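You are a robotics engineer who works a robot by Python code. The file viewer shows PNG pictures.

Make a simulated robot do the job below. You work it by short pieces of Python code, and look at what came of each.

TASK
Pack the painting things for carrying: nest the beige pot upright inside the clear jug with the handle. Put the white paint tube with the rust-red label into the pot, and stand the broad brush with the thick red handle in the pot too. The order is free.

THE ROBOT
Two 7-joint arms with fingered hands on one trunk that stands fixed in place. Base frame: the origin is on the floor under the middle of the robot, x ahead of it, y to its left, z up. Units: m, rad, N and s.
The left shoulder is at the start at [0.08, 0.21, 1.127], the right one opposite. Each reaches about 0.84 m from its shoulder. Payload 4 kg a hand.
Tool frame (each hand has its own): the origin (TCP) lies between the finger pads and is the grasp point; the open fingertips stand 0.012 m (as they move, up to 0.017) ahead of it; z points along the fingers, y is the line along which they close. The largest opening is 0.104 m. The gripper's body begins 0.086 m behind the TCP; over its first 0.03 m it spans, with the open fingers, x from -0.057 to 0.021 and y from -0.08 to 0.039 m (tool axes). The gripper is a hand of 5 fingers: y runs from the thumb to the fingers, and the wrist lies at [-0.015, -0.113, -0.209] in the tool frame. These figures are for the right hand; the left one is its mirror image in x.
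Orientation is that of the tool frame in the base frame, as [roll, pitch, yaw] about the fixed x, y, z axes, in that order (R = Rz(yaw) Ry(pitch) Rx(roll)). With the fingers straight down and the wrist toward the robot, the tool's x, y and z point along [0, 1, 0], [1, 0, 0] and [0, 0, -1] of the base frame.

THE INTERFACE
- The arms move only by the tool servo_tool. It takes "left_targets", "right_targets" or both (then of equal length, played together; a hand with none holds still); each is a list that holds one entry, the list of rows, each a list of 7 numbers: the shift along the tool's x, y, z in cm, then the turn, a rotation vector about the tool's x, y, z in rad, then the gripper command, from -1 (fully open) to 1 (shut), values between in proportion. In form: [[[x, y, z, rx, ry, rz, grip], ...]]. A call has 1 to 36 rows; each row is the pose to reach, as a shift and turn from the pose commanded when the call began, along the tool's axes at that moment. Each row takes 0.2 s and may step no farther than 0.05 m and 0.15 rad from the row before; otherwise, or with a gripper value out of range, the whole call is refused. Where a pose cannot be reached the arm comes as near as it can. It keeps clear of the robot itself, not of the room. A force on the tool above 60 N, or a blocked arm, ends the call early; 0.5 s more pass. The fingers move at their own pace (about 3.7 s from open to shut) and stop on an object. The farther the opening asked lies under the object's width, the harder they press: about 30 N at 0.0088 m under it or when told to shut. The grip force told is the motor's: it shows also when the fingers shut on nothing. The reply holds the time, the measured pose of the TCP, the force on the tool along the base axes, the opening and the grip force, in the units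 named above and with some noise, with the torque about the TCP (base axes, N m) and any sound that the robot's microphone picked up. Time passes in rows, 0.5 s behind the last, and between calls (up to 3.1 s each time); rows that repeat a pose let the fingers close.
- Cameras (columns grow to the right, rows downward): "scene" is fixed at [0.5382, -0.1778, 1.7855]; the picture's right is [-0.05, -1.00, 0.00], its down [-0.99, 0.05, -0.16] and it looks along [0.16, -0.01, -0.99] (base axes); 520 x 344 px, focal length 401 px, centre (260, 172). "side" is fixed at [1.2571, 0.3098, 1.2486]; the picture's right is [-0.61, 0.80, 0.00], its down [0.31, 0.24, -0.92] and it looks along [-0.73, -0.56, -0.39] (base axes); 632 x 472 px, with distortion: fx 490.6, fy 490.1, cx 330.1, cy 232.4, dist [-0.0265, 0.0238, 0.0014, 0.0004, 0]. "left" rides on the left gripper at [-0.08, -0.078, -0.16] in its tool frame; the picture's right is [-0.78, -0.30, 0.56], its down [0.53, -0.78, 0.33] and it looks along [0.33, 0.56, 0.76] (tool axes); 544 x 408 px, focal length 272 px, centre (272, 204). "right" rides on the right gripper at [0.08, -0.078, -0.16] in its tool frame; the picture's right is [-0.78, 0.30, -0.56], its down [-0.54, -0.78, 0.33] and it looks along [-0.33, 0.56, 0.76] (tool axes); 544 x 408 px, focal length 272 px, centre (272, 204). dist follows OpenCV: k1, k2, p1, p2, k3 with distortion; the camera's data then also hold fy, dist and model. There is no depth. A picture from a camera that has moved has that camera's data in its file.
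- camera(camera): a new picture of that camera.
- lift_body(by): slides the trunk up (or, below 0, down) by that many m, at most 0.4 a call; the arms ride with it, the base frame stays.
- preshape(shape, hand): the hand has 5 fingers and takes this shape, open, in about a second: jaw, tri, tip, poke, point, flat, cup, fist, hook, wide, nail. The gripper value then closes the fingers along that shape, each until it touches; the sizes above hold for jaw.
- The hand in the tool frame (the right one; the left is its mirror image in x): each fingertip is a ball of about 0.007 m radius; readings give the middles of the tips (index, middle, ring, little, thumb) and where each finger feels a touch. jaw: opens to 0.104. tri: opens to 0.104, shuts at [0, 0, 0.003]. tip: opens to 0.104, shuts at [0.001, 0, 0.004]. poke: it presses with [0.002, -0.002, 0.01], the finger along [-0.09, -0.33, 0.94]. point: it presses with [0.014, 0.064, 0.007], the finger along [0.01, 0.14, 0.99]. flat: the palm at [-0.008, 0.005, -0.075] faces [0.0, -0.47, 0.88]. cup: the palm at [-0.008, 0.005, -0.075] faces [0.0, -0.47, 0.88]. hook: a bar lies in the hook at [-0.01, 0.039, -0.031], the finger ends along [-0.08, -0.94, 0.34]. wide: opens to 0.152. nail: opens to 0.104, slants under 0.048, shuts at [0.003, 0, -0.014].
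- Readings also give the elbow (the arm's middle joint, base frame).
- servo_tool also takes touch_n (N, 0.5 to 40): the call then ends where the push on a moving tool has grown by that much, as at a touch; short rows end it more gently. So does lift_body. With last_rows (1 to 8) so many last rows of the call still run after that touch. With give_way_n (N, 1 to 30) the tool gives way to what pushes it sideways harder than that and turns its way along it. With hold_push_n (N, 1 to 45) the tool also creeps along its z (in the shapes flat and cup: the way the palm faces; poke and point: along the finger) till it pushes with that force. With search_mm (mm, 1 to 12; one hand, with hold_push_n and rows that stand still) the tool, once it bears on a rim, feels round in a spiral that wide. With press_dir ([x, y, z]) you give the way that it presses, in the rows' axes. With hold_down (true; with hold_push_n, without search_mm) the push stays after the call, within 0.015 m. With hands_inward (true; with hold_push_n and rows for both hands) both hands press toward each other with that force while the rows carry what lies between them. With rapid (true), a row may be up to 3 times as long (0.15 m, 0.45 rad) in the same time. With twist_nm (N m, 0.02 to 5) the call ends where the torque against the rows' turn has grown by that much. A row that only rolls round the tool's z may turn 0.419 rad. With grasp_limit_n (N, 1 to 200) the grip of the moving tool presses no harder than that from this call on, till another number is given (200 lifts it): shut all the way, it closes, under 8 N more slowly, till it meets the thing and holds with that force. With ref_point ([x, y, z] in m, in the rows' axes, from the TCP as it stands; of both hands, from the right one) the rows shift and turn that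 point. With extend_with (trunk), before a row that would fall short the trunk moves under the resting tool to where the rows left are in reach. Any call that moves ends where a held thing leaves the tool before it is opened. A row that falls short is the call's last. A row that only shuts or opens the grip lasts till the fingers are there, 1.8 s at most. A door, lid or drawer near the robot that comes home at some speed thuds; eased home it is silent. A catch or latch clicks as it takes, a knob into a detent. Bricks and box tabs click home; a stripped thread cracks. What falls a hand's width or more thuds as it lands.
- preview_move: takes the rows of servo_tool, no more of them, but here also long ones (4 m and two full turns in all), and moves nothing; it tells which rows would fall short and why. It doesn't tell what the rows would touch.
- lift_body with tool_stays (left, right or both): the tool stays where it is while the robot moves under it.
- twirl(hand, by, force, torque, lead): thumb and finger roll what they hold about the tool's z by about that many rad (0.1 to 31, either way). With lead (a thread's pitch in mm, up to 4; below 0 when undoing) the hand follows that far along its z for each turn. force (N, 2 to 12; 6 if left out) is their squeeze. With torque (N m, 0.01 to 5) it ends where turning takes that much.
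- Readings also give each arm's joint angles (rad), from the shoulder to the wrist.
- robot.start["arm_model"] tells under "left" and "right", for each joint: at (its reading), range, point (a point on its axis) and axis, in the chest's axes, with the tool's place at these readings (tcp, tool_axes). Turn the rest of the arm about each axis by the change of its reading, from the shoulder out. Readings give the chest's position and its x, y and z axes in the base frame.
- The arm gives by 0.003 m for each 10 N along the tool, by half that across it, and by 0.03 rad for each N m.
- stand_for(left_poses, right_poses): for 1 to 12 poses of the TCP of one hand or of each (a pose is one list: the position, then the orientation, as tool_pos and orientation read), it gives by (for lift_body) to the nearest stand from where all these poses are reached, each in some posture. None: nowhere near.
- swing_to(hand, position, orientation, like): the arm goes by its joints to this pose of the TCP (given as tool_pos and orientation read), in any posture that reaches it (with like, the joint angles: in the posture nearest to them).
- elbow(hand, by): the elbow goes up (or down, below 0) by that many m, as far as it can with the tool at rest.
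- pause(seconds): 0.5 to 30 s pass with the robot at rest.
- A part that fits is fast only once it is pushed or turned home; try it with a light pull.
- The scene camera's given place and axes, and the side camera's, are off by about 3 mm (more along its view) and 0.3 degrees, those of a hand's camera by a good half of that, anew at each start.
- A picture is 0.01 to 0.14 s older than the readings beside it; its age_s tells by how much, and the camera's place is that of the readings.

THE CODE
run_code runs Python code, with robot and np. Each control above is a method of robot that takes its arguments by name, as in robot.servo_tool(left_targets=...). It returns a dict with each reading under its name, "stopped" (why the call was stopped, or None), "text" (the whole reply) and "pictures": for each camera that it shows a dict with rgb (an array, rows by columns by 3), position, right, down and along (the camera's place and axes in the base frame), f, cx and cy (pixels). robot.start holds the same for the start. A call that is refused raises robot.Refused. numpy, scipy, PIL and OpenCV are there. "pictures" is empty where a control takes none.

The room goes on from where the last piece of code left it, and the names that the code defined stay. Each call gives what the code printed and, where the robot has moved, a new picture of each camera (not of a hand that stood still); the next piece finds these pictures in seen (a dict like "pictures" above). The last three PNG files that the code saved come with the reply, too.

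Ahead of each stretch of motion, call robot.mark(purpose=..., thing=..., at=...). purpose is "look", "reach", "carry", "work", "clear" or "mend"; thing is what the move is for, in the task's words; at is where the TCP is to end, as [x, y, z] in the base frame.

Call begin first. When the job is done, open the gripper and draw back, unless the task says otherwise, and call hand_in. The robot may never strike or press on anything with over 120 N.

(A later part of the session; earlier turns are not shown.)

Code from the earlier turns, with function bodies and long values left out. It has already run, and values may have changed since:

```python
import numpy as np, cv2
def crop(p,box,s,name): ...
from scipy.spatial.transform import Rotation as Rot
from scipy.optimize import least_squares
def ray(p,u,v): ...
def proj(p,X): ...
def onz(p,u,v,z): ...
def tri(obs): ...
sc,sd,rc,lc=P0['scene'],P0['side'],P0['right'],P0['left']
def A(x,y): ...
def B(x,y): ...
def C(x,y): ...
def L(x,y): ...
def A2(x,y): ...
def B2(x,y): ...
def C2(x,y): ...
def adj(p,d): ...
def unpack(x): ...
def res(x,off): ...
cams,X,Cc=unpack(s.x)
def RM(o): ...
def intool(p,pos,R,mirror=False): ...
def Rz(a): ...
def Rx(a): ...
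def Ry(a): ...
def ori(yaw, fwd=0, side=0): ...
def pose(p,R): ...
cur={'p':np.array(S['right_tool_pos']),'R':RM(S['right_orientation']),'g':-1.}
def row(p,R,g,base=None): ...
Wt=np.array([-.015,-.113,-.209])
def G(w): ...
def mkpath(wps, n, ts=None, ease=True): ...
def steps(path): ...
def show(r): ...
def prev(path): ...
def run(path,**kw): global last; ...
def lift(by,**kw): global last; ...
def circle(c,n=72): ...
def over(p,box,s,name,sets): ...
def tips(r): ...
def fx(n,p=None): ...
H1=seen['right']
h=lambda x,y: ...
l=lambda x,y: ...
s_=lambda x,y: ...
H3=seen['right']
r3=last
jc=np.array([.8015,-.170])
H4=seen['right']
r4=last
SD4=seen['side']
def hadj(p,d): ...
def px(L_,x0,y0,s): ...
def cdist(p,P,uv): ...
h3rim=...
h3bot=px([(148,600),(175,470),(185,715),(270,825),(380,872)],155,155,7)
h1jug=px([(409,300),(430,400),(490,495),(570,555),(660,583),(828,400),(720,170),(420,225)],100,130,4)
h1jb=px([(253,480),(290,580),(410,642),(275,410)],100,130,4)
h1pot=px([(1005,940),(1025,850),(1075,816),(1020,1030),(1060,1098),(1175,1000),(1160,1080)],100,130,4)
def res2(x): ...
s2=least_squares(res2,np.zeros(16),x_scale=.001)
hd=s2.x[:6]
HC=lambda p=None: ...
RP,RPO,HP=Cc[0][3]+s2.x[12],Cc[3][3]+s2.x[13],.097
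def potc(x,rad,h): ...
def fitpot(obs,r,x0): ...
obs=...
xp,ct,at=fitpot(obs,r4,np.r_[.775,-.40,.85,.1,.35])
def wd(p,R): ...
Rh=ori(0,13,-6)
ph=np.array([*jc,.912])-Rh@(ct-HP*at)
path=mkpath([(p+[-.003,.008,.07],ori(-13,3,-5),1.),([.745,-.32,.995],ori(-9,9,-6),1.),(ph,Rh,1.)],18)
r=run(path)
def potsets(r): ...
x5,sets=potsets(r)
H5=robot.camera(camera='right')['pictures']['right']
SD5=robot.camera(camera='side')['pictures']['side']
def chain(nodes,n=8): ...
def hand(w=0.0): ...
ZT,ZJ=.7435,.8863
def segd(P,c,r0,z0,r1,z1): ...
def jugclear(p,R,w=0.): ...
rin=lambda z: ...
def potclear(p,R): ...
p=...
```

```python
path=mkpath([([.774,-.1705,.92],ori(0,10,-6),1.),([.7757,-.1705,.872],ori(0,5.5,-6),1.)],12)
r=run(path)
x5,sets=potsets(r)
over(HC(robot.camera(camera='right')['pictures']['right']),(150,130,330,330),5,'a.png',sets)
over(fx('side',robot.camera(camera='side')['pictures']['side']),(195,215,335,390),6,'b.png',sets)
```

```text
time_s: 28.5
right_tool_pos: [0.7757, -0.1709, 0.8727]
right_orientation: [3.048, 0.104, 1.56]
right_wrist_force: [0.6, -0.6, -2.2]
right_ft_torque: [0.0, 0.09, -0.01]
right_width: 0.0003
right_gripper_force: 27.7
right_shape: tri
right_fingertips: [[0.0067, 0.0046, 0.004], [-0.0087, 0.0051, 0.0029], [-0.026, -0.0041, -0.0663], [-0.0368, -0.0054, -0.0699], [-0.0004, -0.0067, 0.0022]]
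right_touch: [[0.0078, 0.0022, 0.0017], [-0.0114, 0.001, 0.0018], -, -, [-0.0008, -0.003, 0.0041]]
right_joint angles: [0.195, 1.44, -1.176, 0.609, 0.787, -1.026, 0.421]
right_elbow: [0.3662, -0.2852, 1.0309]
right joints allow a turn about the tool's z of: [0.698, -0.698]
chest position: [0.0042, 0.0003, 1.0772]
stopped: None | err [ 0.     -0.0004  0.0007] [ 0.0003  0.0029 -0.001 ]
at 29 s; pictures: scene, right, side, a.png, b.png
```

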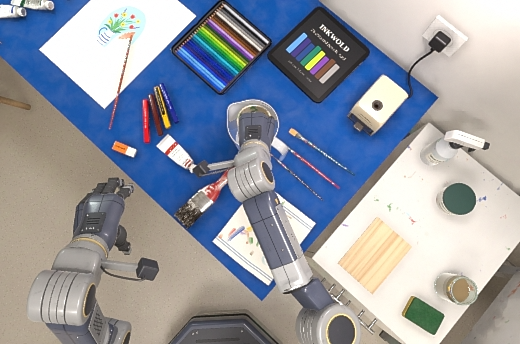

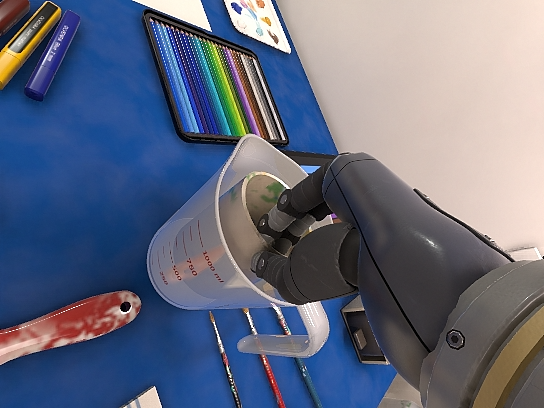

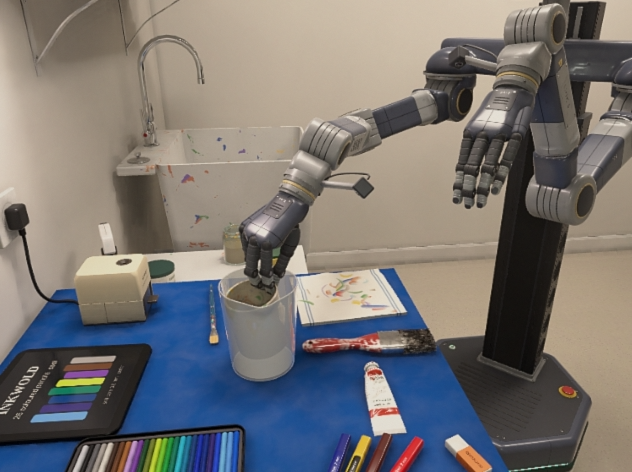

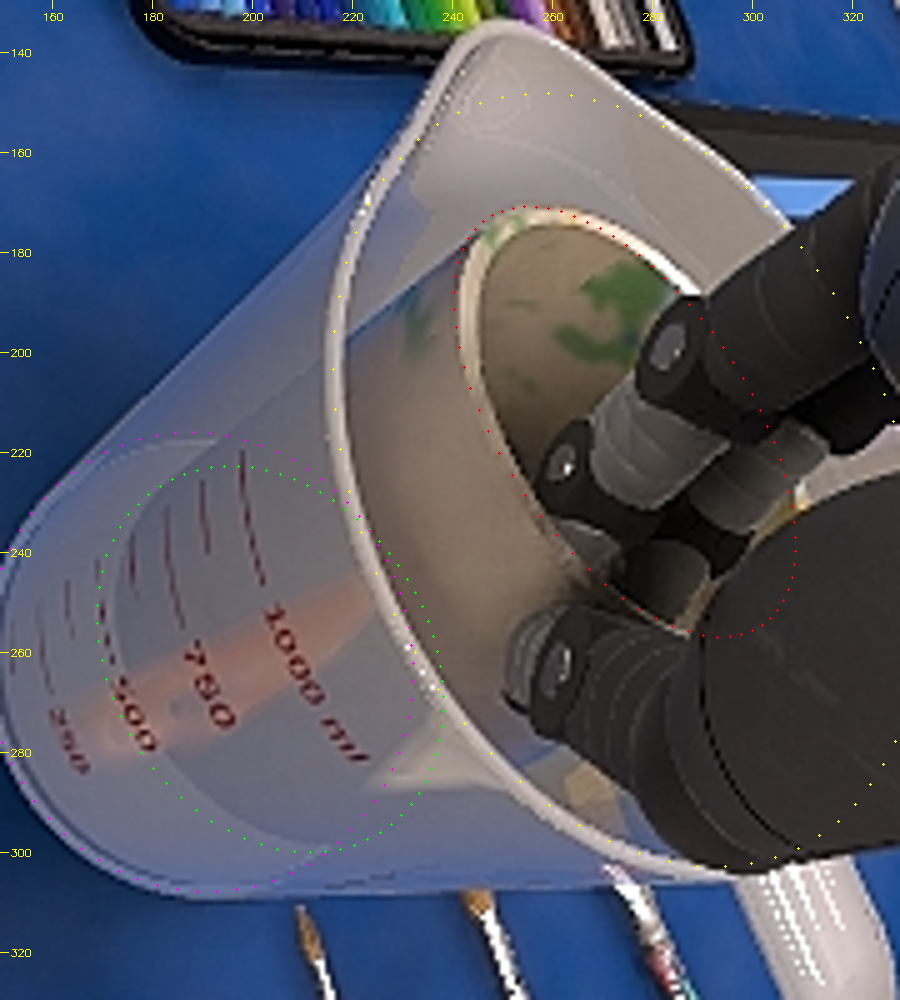

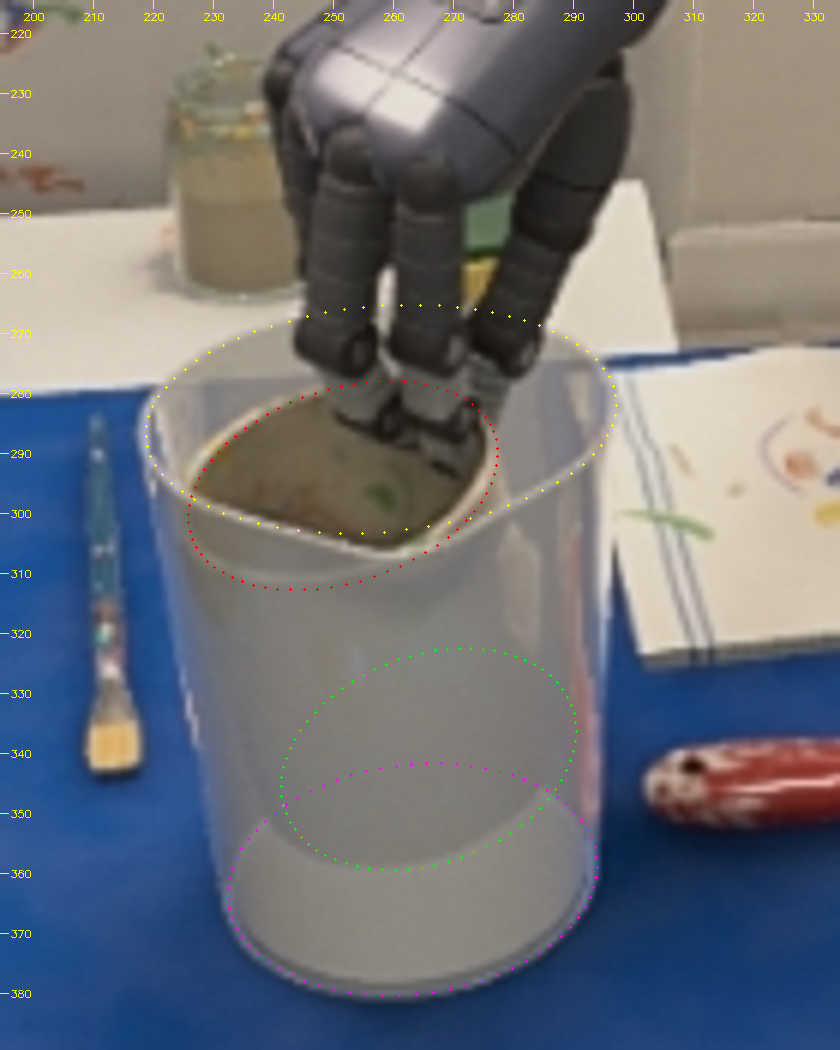

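```python
path=mkpath([([.7765,-.1705,.861],ori(0,2,-6),1.),([.777,-.1705,.85],ori(0,-1.5,-6),1.)],8)
r=run(path,touch_n=4)
def look():
    x5,sets=potsets(last)
    over(HC(robot.camera(camera='right')['pictures']['right']),(140,110,330,340),5,'a.png',sets)
    over(fx('side',robot.camera(camera='side')['pictures']['side']),(195,215,335,390),6,'b.png',sets)
look()
```

```text
time_s: 30.5
right_tool_pos: [0.7764, -0.1696, 0.8498]
right_orientation: [-3.112, 0.103, 1.575]
right_wrist_force: [-0.9, 0.4, -0.4]
right_ft_torque: [0.05, 0.21, -0.02]
right_width: 0.0003
right_gripper_force: 27.9
right_shape: tri
right_fingertips: [[0.0067, 0.0046, 0.004], [-0.0087, 0.0051, 0.0029], [-0.026, -0.0041, -0.0663], [-0.0368, -0.0054, -0.0699], [-0.0004, -0.0067, 0.0022]]
right_touch: [[0.0092, 0.0007, 0.0026], [-0.0107, 0.0014, 0.0017], -, -, [-0.0002, -0.0032, 0.0032]]
right_joint angles: [0.051, 1.487, -1.119, 0.291, 0.876, -1.031, 0.236]
right_elbow: [0.3757, -0.2424, 1.0414]
right joints allow a turn about the tool's z of: [0.349, -0.349]
chest position: [0.0038, 0.0006, 1.0772]
stopped: None | err [-0.0006  0.0009 -0.0002] [0.0017 0.0033 0.0011]
at 31 s; pictures: scene, right, side, a.png, b.png
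```

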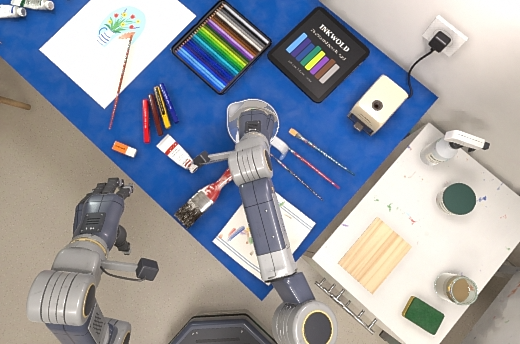

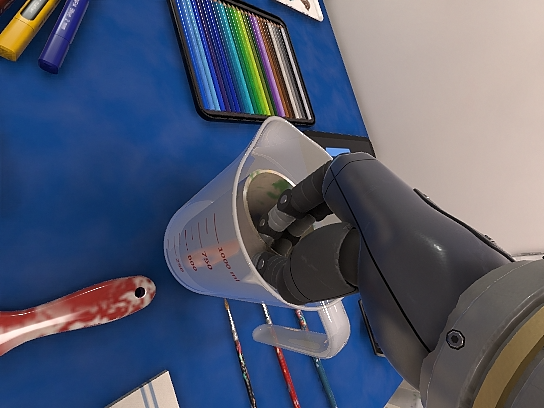

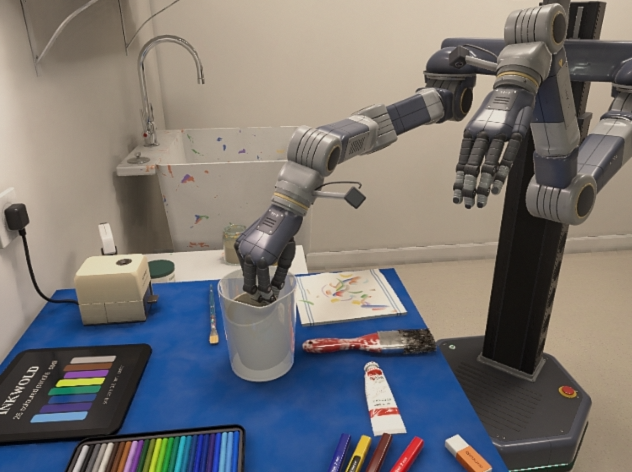

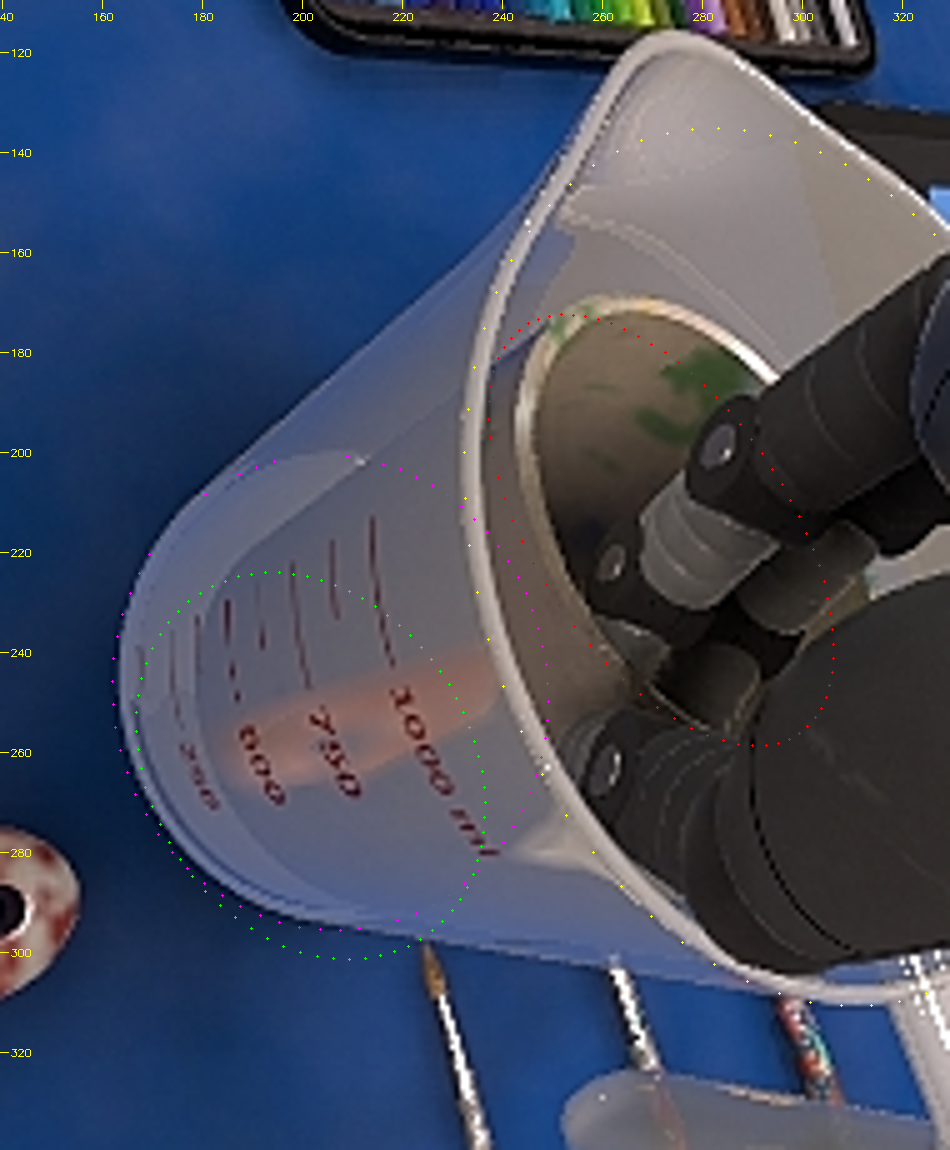

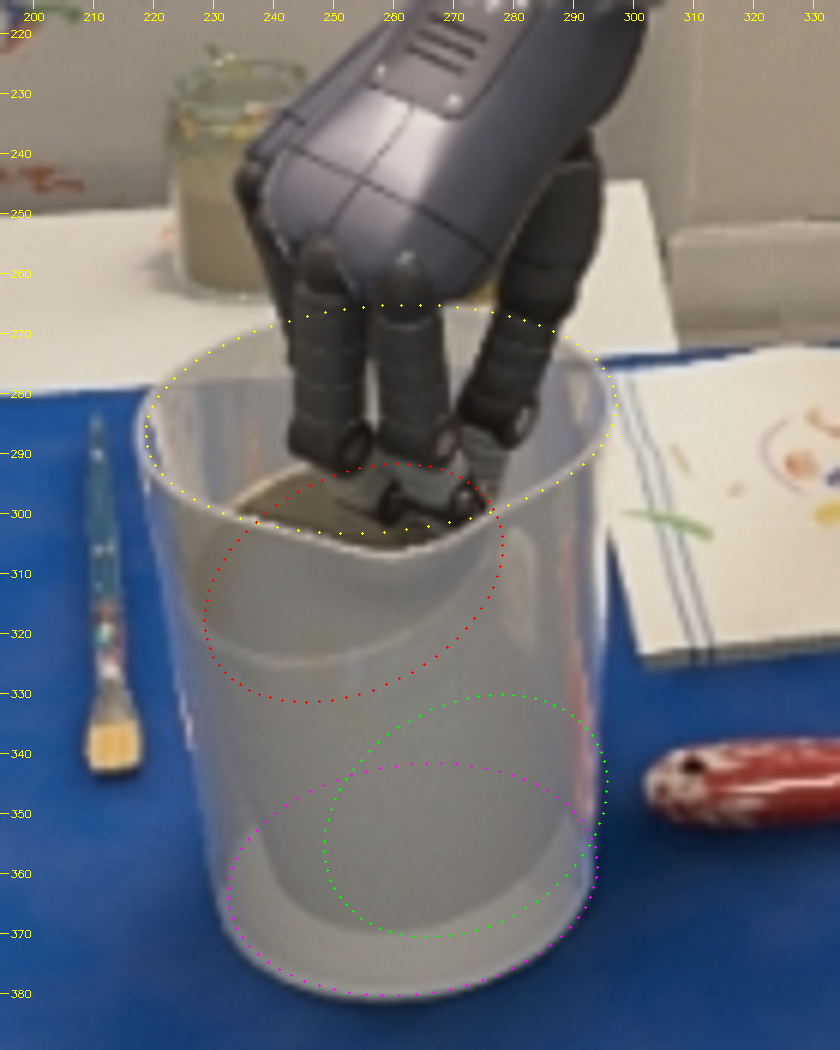

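```python
robot.mark(purpose="clear",thing="beige pot",at=[.775,-.17,.91])
Ra=ori(0,-1,-6)
r=run([(np.array([.7785,-.1705,.8495]),Ra,G(.013)),(np.array([.780,-.1705,.849]),Ra,G(.013)),(np.array([.781,-.1705,.849]),Ra,G(.013))])
look()
```

```text
time_s: 31.6
right_tool_pos: [0.7817, -0.1706, 0.8489]
right_orientation: [-3.121, 0.101, 1.572]
right_wrist_force: [0.2, -0.2, 0.6]
right_ft_torque: [0.02, 0.14, -0.02]
right_width: 0.0142
right_gripper_force: 0.1
right_shape: tri
right_fingertips: [[0.0077, 0.0134, 0.0044], [-0.0089, 0.012, 0.0032], [-0.0253, -0.0057, -0.0613], [-0.0371, -0.0067, -0.0666], [0.0002, -0.0161, 0.0028]]
right_touch: [-, -, -, -, [0.0021, -0.0404, -0.0346]]
right_joint angles: [0.038, 1.489, -1.115, 0.264, 0.876, -1.007, 0.229]
right_elbow: [0.3778, -0.2394, 1.0449]
right joints allow a turn about the tool's z of: [0.349, -0.175]
chest position: [0.0039, 0.0005, 1.0772]
stopped: None | err [ 0.0007 -0.0001 -0.0001] [ 0.0037  0.003  -0.0009]
at 32 s; pictures: scene, right, side, a.png, b.png
```

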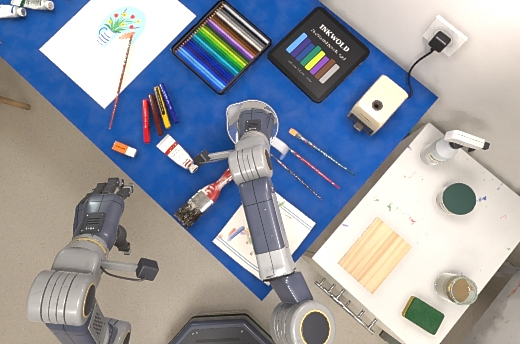

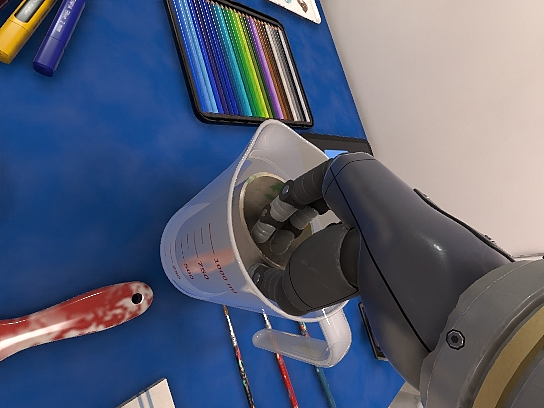

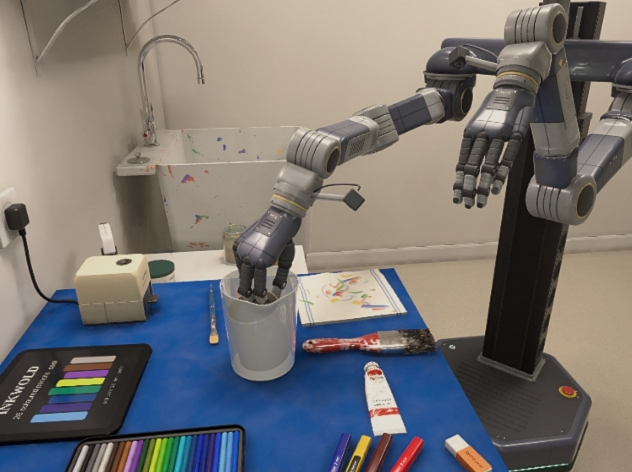

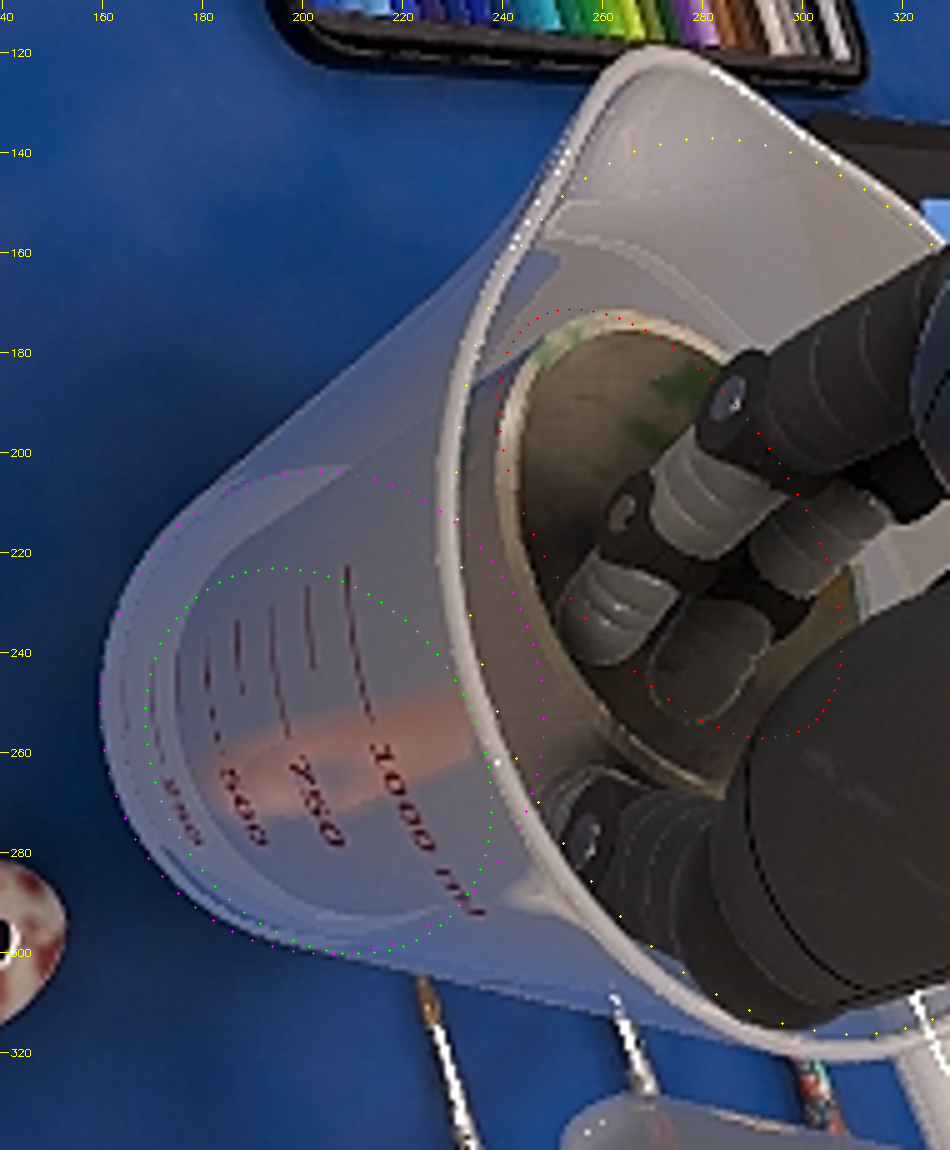

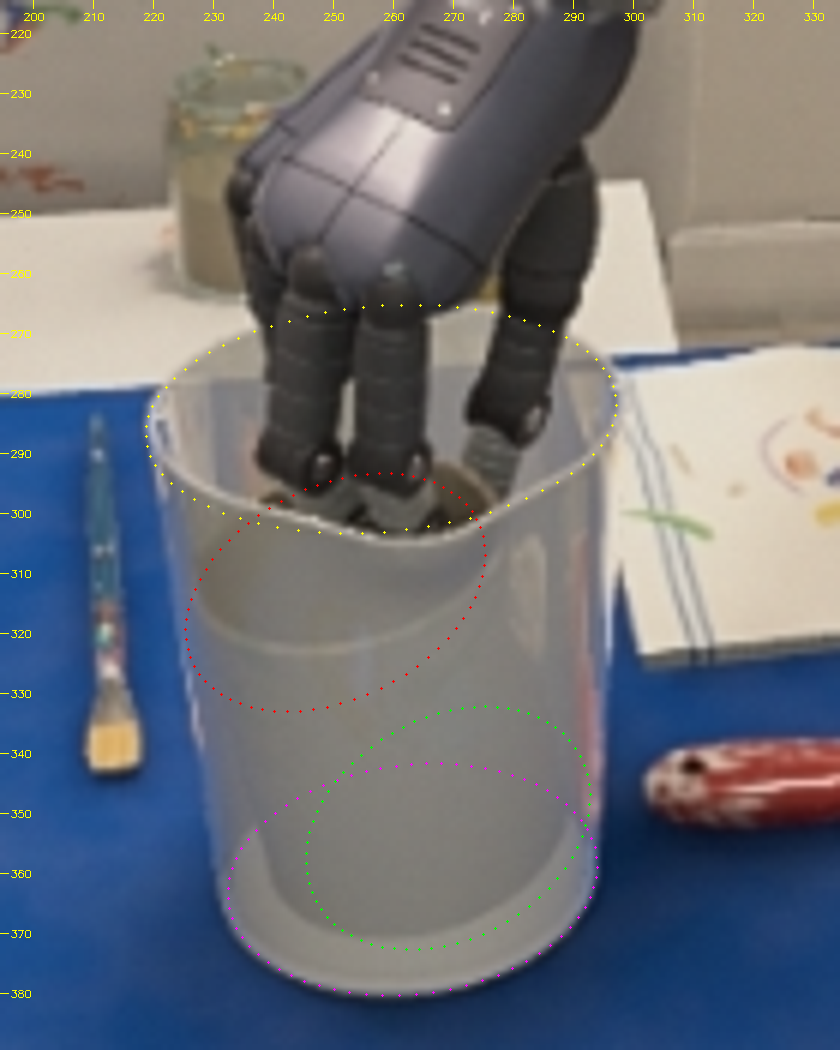

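```python
path=mkpath([([.7815,-.1705,.866],ori(0,0,-6),G(.013)),([.781,-.168,.925],ori(-3,5,-2),G(.013))],10,ts=[.45,1])
r=run(path)
print(robot.camera(camera='left')['pictures']['left']['position'])
sets=[circle([*jc,.8863,.0587]),circle([*jc,.7435,.0497]),circle([*jc,.8425,RP])]
over(HC(robot.camera(camera='right')['pictures']['right']),(110,140,330,380),4,'a.png',sets)
over(fx('side',robot.camera(camera='side')['pictures']['side']),(195,215,335,390),6,'b.png',sets)
```

```text
time_s: 34.0
right_tool_pos: [0.7824, -0.1681, 0.9255]
right_orientation: [3.051, 0.036, 1.518]
right_wrist_force: [-0.5, 0.4, 0.8]
right_ft_torque: [0.02, 0.03, -0.02]
right_width: 0.0135
right_gripper_force: 0.0
right_shape: tri
right_fingertips: [[0.009, 0.0131, 0.0034], [-0.0085, 0.014, 0.0045], [-0.0251, -0.0068, -0.0545], [-0.0375, -0.0075, -0.0624], [-0.0001, -0.0139, 0.0025]]
right_joint angles: [0.166, 1.546, -1.145, 0.527, 0.873, -1.082, 0.408]
right_elbow: [0.375, -0.2797, 1.0661]
right joints allow a turn about the tool's z of: [0.524, -0.524]
chest position: [0.0037, 0.0004, 1.0773]
stopped: None | err [ 0.0014 -0.0001  0.0005] [-0.0014 -0.0032  0.0027]
[ 0.5107 -0.0063  1.1892]
at 34 s; pictures: scene, right, side, a.png, b.png
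```

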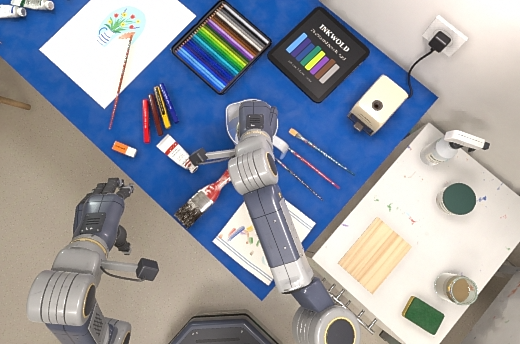

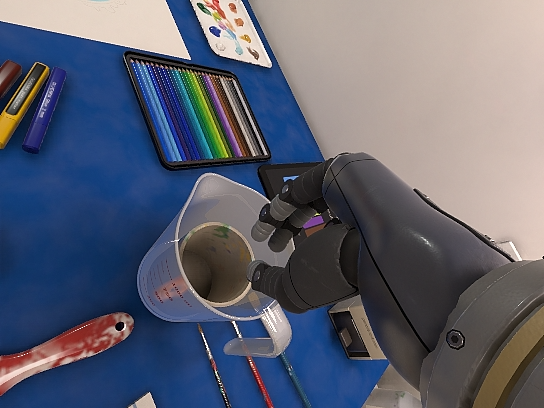

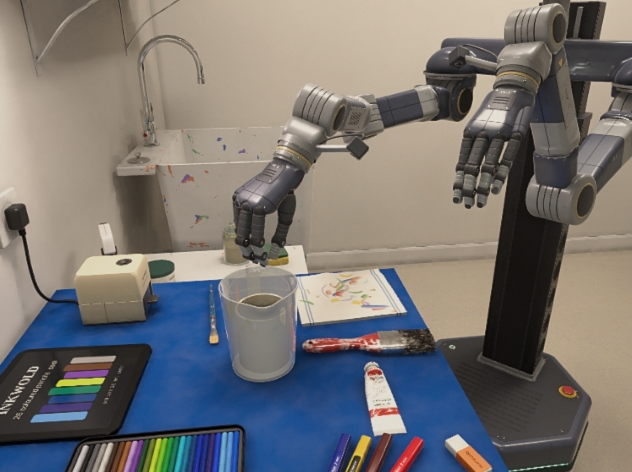

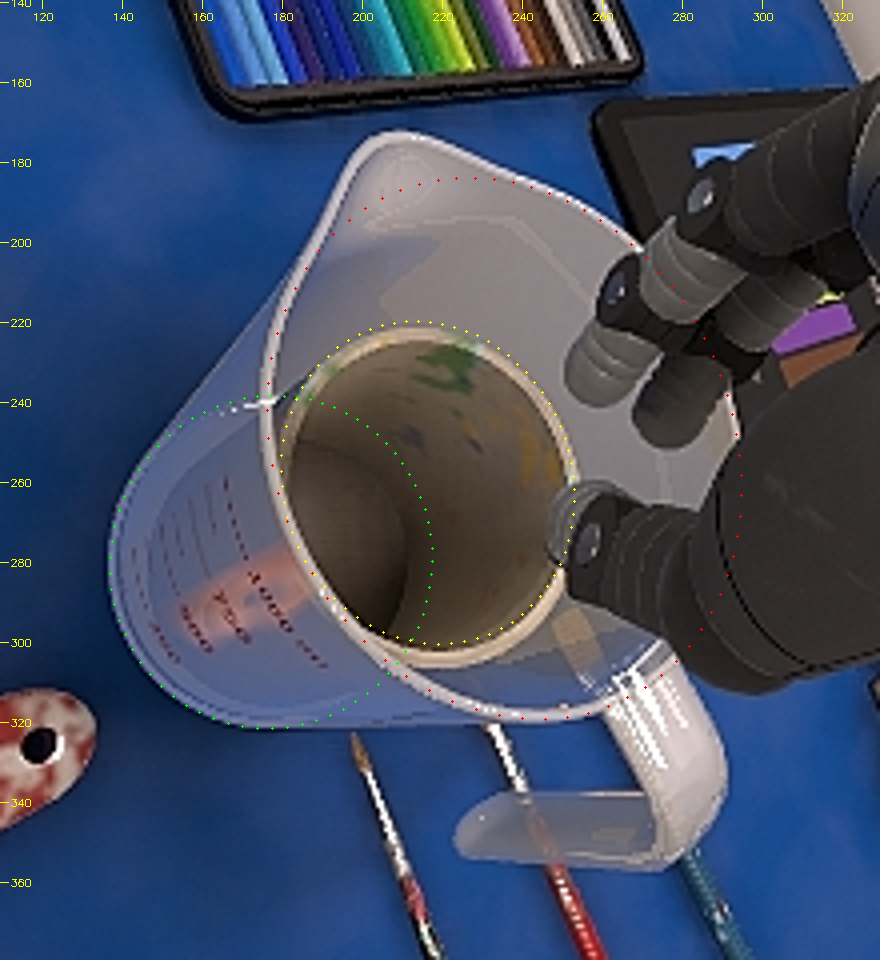

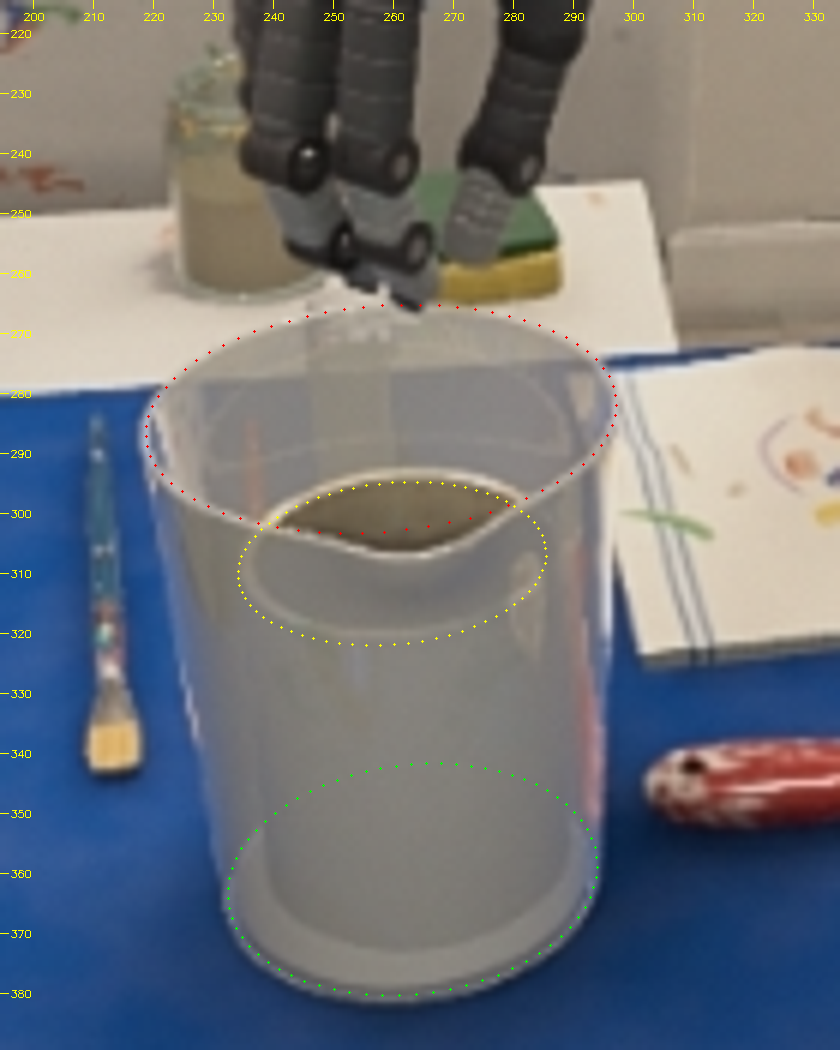

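```python
H6=robot.camera(camera='right')['pictures']['right'];SD6=robot.camera(camera='side')['pictures']['side'];L6=robot.camera(camera='left')['pictures']['left']
obs=[(HC(H6),'rim',px([(415,332),(330,368),(286,455),(430,657),(520,632),(555,590),(565,450),(510,372)],110,140,4)),
(fx('side',SD6),'rim',px([(410,473),(320,488),(500,487),(247,560),(370,633),(480,612),(290,618)],195,215,6)),
(fx('side',SD6),'bot',px([(410,951),(320,930),(510,925)],195,215,6))]
xp,_,_=fitpot(obs,last,np.r_[*jc,.843,0.01,0.01]);pc=xp[:2].copy();ZP=xp[2]
crop(L6,(305,125,480,290),6,'a.png')
crop(SD6,(295,320,445,445),8,'b.png')
crop(sc,(145,120,255,235),9,'c.png')
```

```text
cost 0.8156575709438275 rim c [ 0.7982 -0.171   0.8439] axis [ 0.023  -0.0209  0.9995] tilt 1.7788330865353297 bottom c [ 0.796  -0.169   0.7469] lowest 0.7457000602768595
in tool [0.0008 0.0085 0.0827] [-0.0556  0.1142 -0.9919] 6.570134170349492
at 34 s; pictures: a.png, b.png, c.png
```

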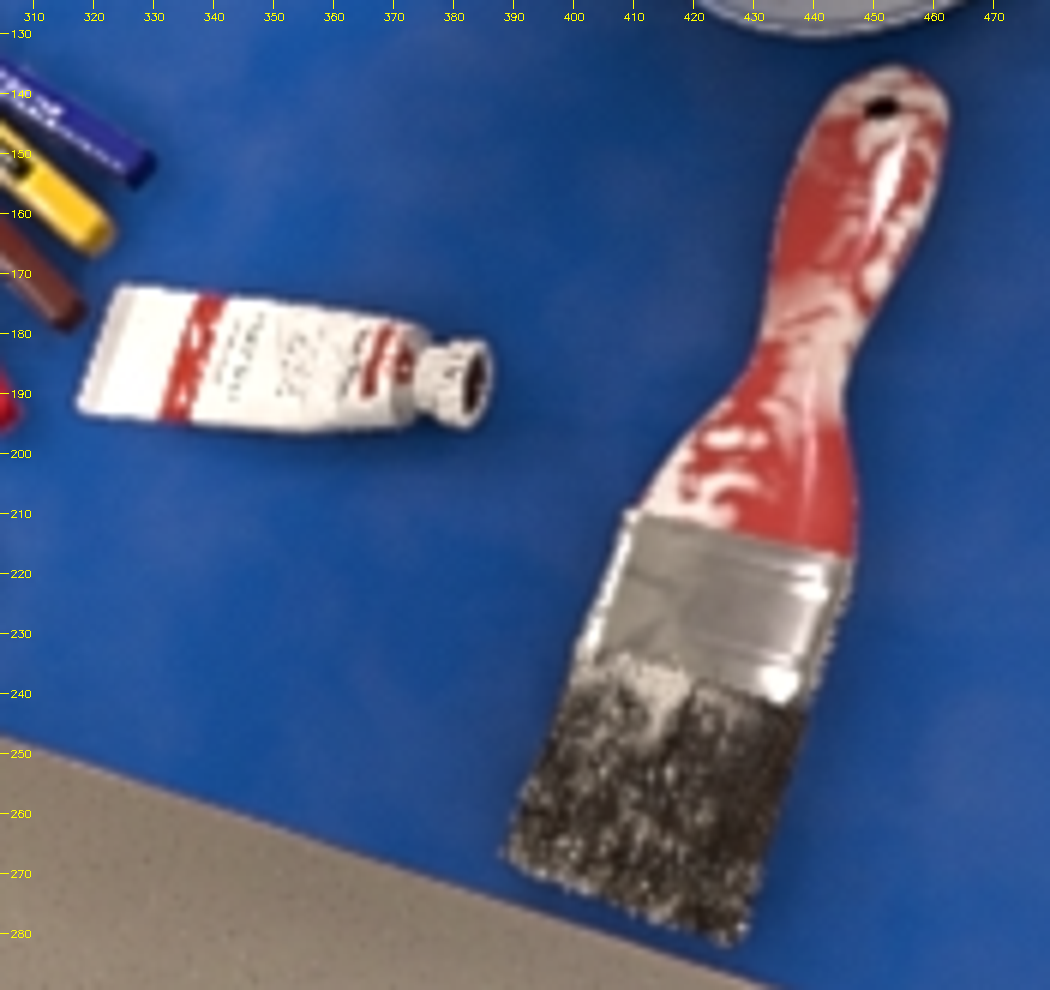

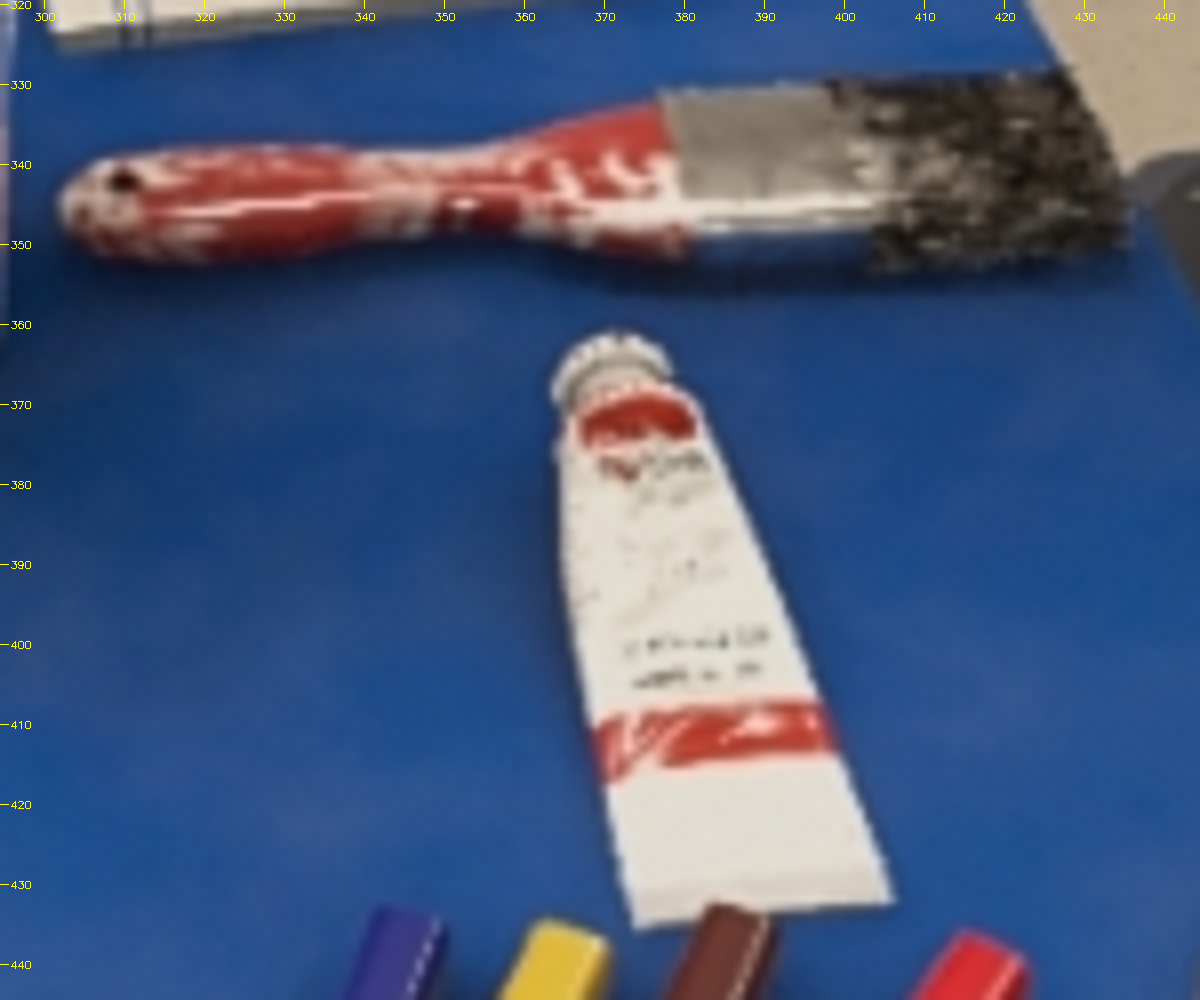

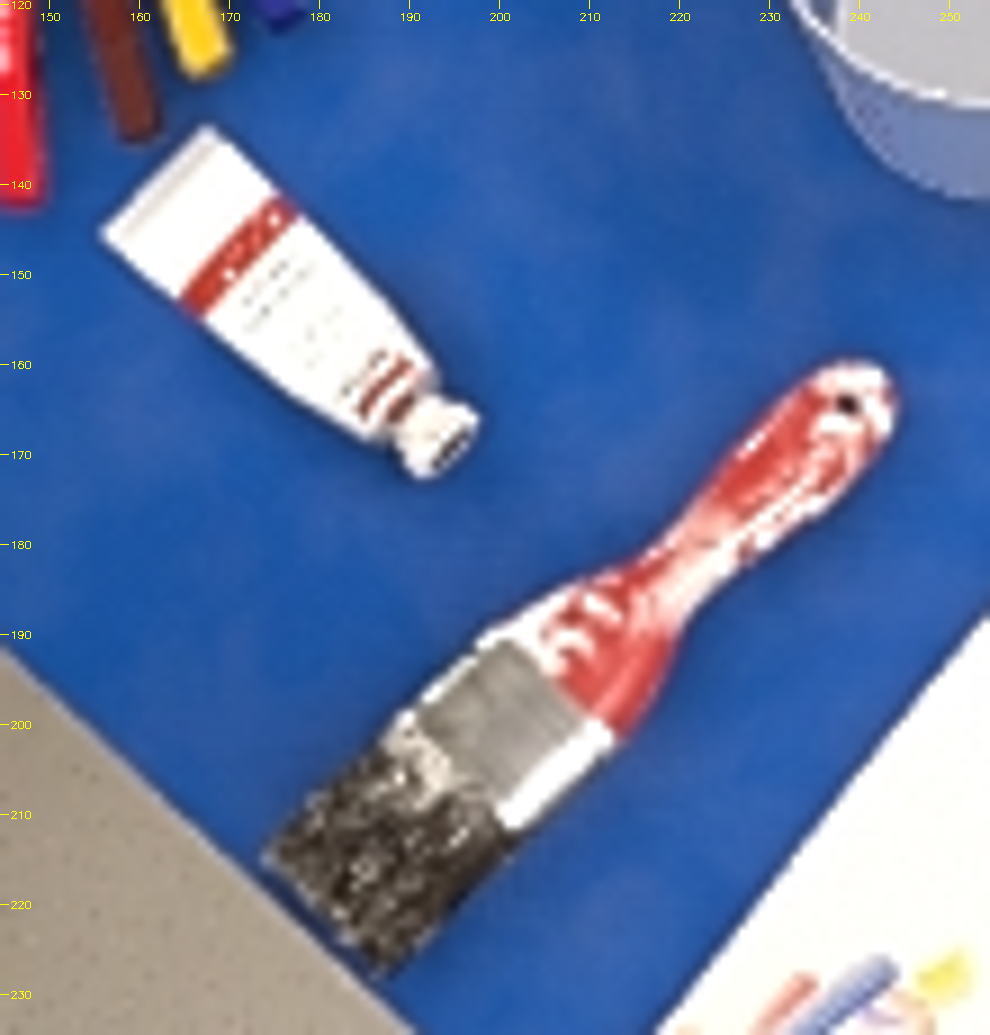

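```python
csc=cams['scene'];csd=fx('side',SD6);clc=fx('left',L6)
a=lambda x,y:(csc,*px([(x,y)],145,120,9)[0]);b=lambda x,y:(csd,*px([(x,y)],295,320,8)[0]);l=lambda x,y:(clc,*px([(x,y)],305,125,6)[0])
cap,e=tri([a(450,451),l(476,386),(cams['right'],143/4-.25,30+263/4-.25)]);print('cap',cap,e)
c1=tri([a(98,232),b(896,903),l(77,411)])[0];c2=tri([a(207,124),b(635,929),l(118,285)])[0];crimp=(c1+c2)/2;print(c1,c2,np.linalg.norm(c1-c2))
ta=(crimp-cap)/np.linalg.norm(crimp-cap);tn=np.cross([0,0,1],ta);tn/=np.linalg.norm(tn);print('axis',ta,np.linalg.norm(crimp-cap),np.degrees(np.arctan2(ta[1],ta[0])))
for q,z in[((478,415),.757),((415,478),.757),((440,378),.755),((372,444),.755),((405,330),.753),((300,402),.753),((298,208),.748),((198,319),.748)]:
    w=onz(*a(*q),z)-cap;print(q,(w@ta).round(4),(w@tn).round(4))
hend=tri([a(885,372),b(57,208),l(905,72)]);print('handle end',hend);hend=hend[0]
bend=tri([a(322,915),b(1103,160),l(622,897)]);print('bristle end',bend);bend=bend[0]
ba=(bend-hend)/np.linalg.norm(bend-hend);bn=np.cross([0,0,1],ba);bn/=np.linalg.norm(bn);print('axis',ba,np.linalg.norm(bend-hend),np.degrees(np.arctan2(ba[1],ba[0])))
for q in[(770,412),(850,485),(655,550),(705,592),(478,637),(617,745),(385,727),(515,838),(262,856),(382,978)]:
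    w=onz(*a(*q),.753)-hend;print(q,(w@ba).round(4),(w@bn).round(4))
print('ferrule top',tri([a(505,642),b(683,197),l(642,516)]),tri([a(595,715),b(660,98),l(820,549)]))
```

```text
cap [ 0.7246 -0.0122  0.7561] [array([-0.4, -0.2]), array([ 0.7, -0.2]), array([-0.1,  0.2])]
[0.797  0.0915 0.7438] [0.8285 0.0597 0.7441] 0.04477782977553265
axis [ 0.7051  0.7024 -0.0974] 0.12497986476269587 44.888824056572346
(478, 415) -0.0001 -0.0133
(415, 478) 0.0005 0.0123
(440, 378) 0.0162 -0.0138
(372, 444) 0.0173 0.0135
(405, 330) 0.0342 -0.0172
(300, 402) 0.0419 0.0187
(298, 208) 0.0846 -0.0226
(198, 319) 0.0831 0.0211
handle end (array([ 0.7416, -0.139 ,  0.7503]), [array([-0.2,  0.2]), array([0.1, 0.3]), array([ 0.4, -0.7])])
bristle end (array([0.5932, 0.0275, 0.7502]), [array([-0.1, -0.1]), array([-0.1, -0. ]), array([0.3, 0.3])])
axis [-0.6653  0.7466 -0.0003] 0.22300120064166598 131.707495809358
(770, 412) 0.0316 -0.0145
(850, 485) 0.0299 0.0172
(655, 550) 0.0832 -0.0086
(705, 592) 0.0814 0.0104
(478, 637) 0.1369 -0.026
(617, 745) 0.1298 0.0246
(385, 727) 0.1736 -0.0257
(515, 838) 0.1687 0.0235
(262, 856) 0.2236 -0.0233
(382, 978) 0.2226 0.0259
ferrule top (array([ 0.6689, -0.0279,  0.7597]), [array([-0.1, -0.6]), array([1.6, 0.3]), array([ 1.8, -0.7])]) (array([ 0.6433, -0.0528,  0.7597]), [array([-0.1,  0.7]), array([-0.1,  0.3]), array([-0.4, -1.1])])
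at 34 s; pictures: none, as the robot has not moved
```

```python
ZF=.7435+.003+.005
def handclear(p,R,w):
    s=np.vstack(list(hand(w).values()));P=s[:,:3]@R.T+p
    return min((segd(P,jc,.0492,ZT,.0588,ZJ)-s[:,3]-.0011).min(),(segd(P,pc,.039,ZT,.039,ZP)-s[:,3]-.002).min())
def body(prof,n=16):
    S_=np.arange(prof[0][0],prof[-1][0]+1e-6,.004);pr=np.array(prof);t=np.linspace(0,2*np.pi,n,endpoint=False)
    return np.vstack([np.c_[np.full(n,s),np.interp(s,pr[:,0],pr[:,1])*np.cos(t),np.interp(s,pr[:,0],pr[:,2])*np.sin(t)] for s in S_])
tubeB=body([(0,.0125,.0125),(.017,.0135,.0135),(.04,.0185,.0105),(.084,.022,.006),(.124,.0224,.001)])
brushB=body([(0,.004,.003),(.008,.012,.008),(.03,.016,.01),(.082,.0095,.008),(.133,.025,.009),(.223,.025,.008)])
def objclear(P):
    return min((segd(P,jc,.0492,ZT,.0588,ZJ)-.0011).min(),np.where(P[:,2]<ZP,.037-np.hypot(*(P[:,:2]-pc).T),segd(P,pc,.039,ZT,.039,ZP)-.002).min())
def tube_in_tool(al,sg):
    a_=np.array([np.cos(np.radians(al)),0,np.sin(np.radians(al))]);M=np.c_[a_,[0,1,0],np.cross(a_,[0,1,0])]
    return (tubeB-[sg,0,0])@M.T
from scipy.optimize import minimize
for al in(10,25,35,45):
  for yaw in(25,):
    T=tube_in_tool(al,.028)
    def f(x):
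        R=ori(yaw,x[3]*10,x[4]*10);p=np.r_[pc,.86]+x[:3]/100;P=T@R.T+p
        return p,R,P[:,2].min()-ZF,handclear(p,R,.044),objclear(P),wd(p,R)
    def cost(x):
        p,R,d,hc,oc,w=f(x);return max(d,0)+10*(max(0,.004-hc)+max(0,.003-oc)+max(0,w-.585))+.001*x[3]**2+.0005*(x[4]-(al-90)/10)**2
    s=min((minimize(cost,[0,-1,z0,0,(al-80)/10],method='Nelder-Mead',options={'maxfev':900,'initial_simplex':np.array([0,-1,z0,0,(al-80)/10])+np.vstack([np.zeros(5),np.eye(5)*.5])}) for z0 in(0,3)),key=lambda s:s.fun)
    p,R,d,hc,oc,w=f(s.x);print(al,yaw,p,s.x[3:]*10,'drop',round(d,4),round(hc,4),round(oc,4),round(w,3))
```

```text
10 25 [ 0.8131 -0.1959  0.8656] [  4.455  -56.7562] drop 0.0244 0.004 0.0036 0.571
25 25 [ 0.8015 -0.1889  0.8589] [ -2.653  -46.0581] drop 0.0156 0.004 0.003 0.579
35 25 [ 0.8013 -0.1865  0.8567] [ -3.9931 -42.4909] drop 0.0102 0.004 0.004 0.585
45 25 [ 0.7993 -0.1768  0.8556] [ -2.2809 -35.6957] drop 0.0085 0.004 0.0077 0.585
at 34 s; pictures: none, as the robot has not moved
```

```python
Rt=ori(-45,0,25)
gt=cap+ta*.027;gt[2]=.7548;gt=gt-Rt@np.array([0,0,.0035]);print(gt,wd(gt,Rt))
for k,s_ in hand(.032).items():print(k,((s_[:,:3]@Rt.T+gt)[:,2]-s_[:,3]).min()-.7425)
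pre=gt+[-.006,-.006,.035]
n=18
path=mkpath([([.765,-.095,.92],ori(-18,3,7),G(.035)),([.738,-.015,.855],ori(-38,0,21),G(.056)),(pre,Rt,G(.056))],n)
print(steps(path),[round(handclear(a,b,.05),3) for a,b,_ in path],max(wd(a,b) for a,b,_ in path))
uu=np.clip(np.arange(1,n+1)/11,0,1);uu=.3*uu+.7*(3*uu**2-2*uu**3)
lrows=[[float(24*v),float(-2*v),0.,0.,0.,0.,-1.] for v in uu]
t=robot.preview_move(left_targets=[lrows],right_targets=[[row(*q) for q in path]])['text'];print(t)
if t.startswith('every row'):
    robot.mark(purpose="reach",thing="white paint tube with the rust-red label",at=[float(v) for v in gt])
    r=run(path,left_targets=[lrows]);print(r['left_tool_pos'])
    tubeW=tubeB@np.c_[ta,tn,np.cross(ta,tn)].T+cap
    over(HC(robot.camera(camera='right')['pictures']['right']),(130,130,350,330),5,'a.png',[tubeW[::2],tips(last)])
```

```text
[0.7426 0.0058 0.758 ] 0.573874382260269
thumb 0.006159461680555034
index 0.00878298345986439
middle 0.0010432817508153613
ring 0.02718316319549552
little 0.029453306028199622
palm 0.06466658655348201
cam 0.17746695329881823
(np.float64(0.021682379150979602), 0.08421735816283853) [np.float64(0.026), np.float64(0.025), np.float64(0.026), np.float64(0.028), np.float64(0.028), np.float64(0.025), np.float64(0.021), np.float64(0.022), np.float64(0.029), np.float64(0.036), np.float64(0.041), np.float64(0.044), np.float64(0.049), np.float64(0.054), np.float64(0.058), np.float64(0.061), np.float64(0.062), np.float64(0.063)] 0.5731818409036251
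every row is in reach
left fingertips at the last pose, as now bent (base frame): [[0.624, 0.308, 1.027], [0.625, 0.325, 1.026], [0.626, 0.342, 1.03], [0.623, 0.357, 1.049], [0.507, 0.314, 1.028]]
right fingertips at the last pose, as now bent (base frame): [[0.753, -0.002, 0.792], [0.743, -0.014, 0.785], [0.699, -0.028, 0.831], [0.689, -0.037, 0.833], [0.728, 0.011, 0.789]]
time_s: 38.6
right_tool_pos: [0.7377, -0.0012, 0.792]
right_orientation: [3.141, -0.435, 0.784]
right_wrist_force: [-0.8, -0.5, -0.7]
right_ft_torque: [-0.02, -0.03, 0.0]
right_width: 0.0547
right_gripper_force: 0.1
right_shape: tri
right_fingertips: [[0.0084, 0.0347, 0.0039], [-0.0076, 0.0342, 0.0039], [-0.0251, -0.0068, -0.0545], [-0.0375, -0.0075, -0.0624], [-0.0002, -0.0362, 0.0026]]
right_joint angles: [-0.093, 1.278, -1.258, 0.654, 0.461, -1.141, 1.817]
right_elbow: [0.368, -0.2038, 0.9869]
left joints allow a turn about the tool's z of: [1.222, -2.094]
right joints allow a turn about the tool's z of: [0.349, -1.047]
chest position: [0.0047, -0.0002, 1.0777]
stopped: None | err [ 0.0011 -0.001  -0.001 ] [-0.0013  0.0006 -0.0016]
[0.5663, 0.3131, 1.0307]
at 39 s; pictures: scene, right, left, side, a.png
```

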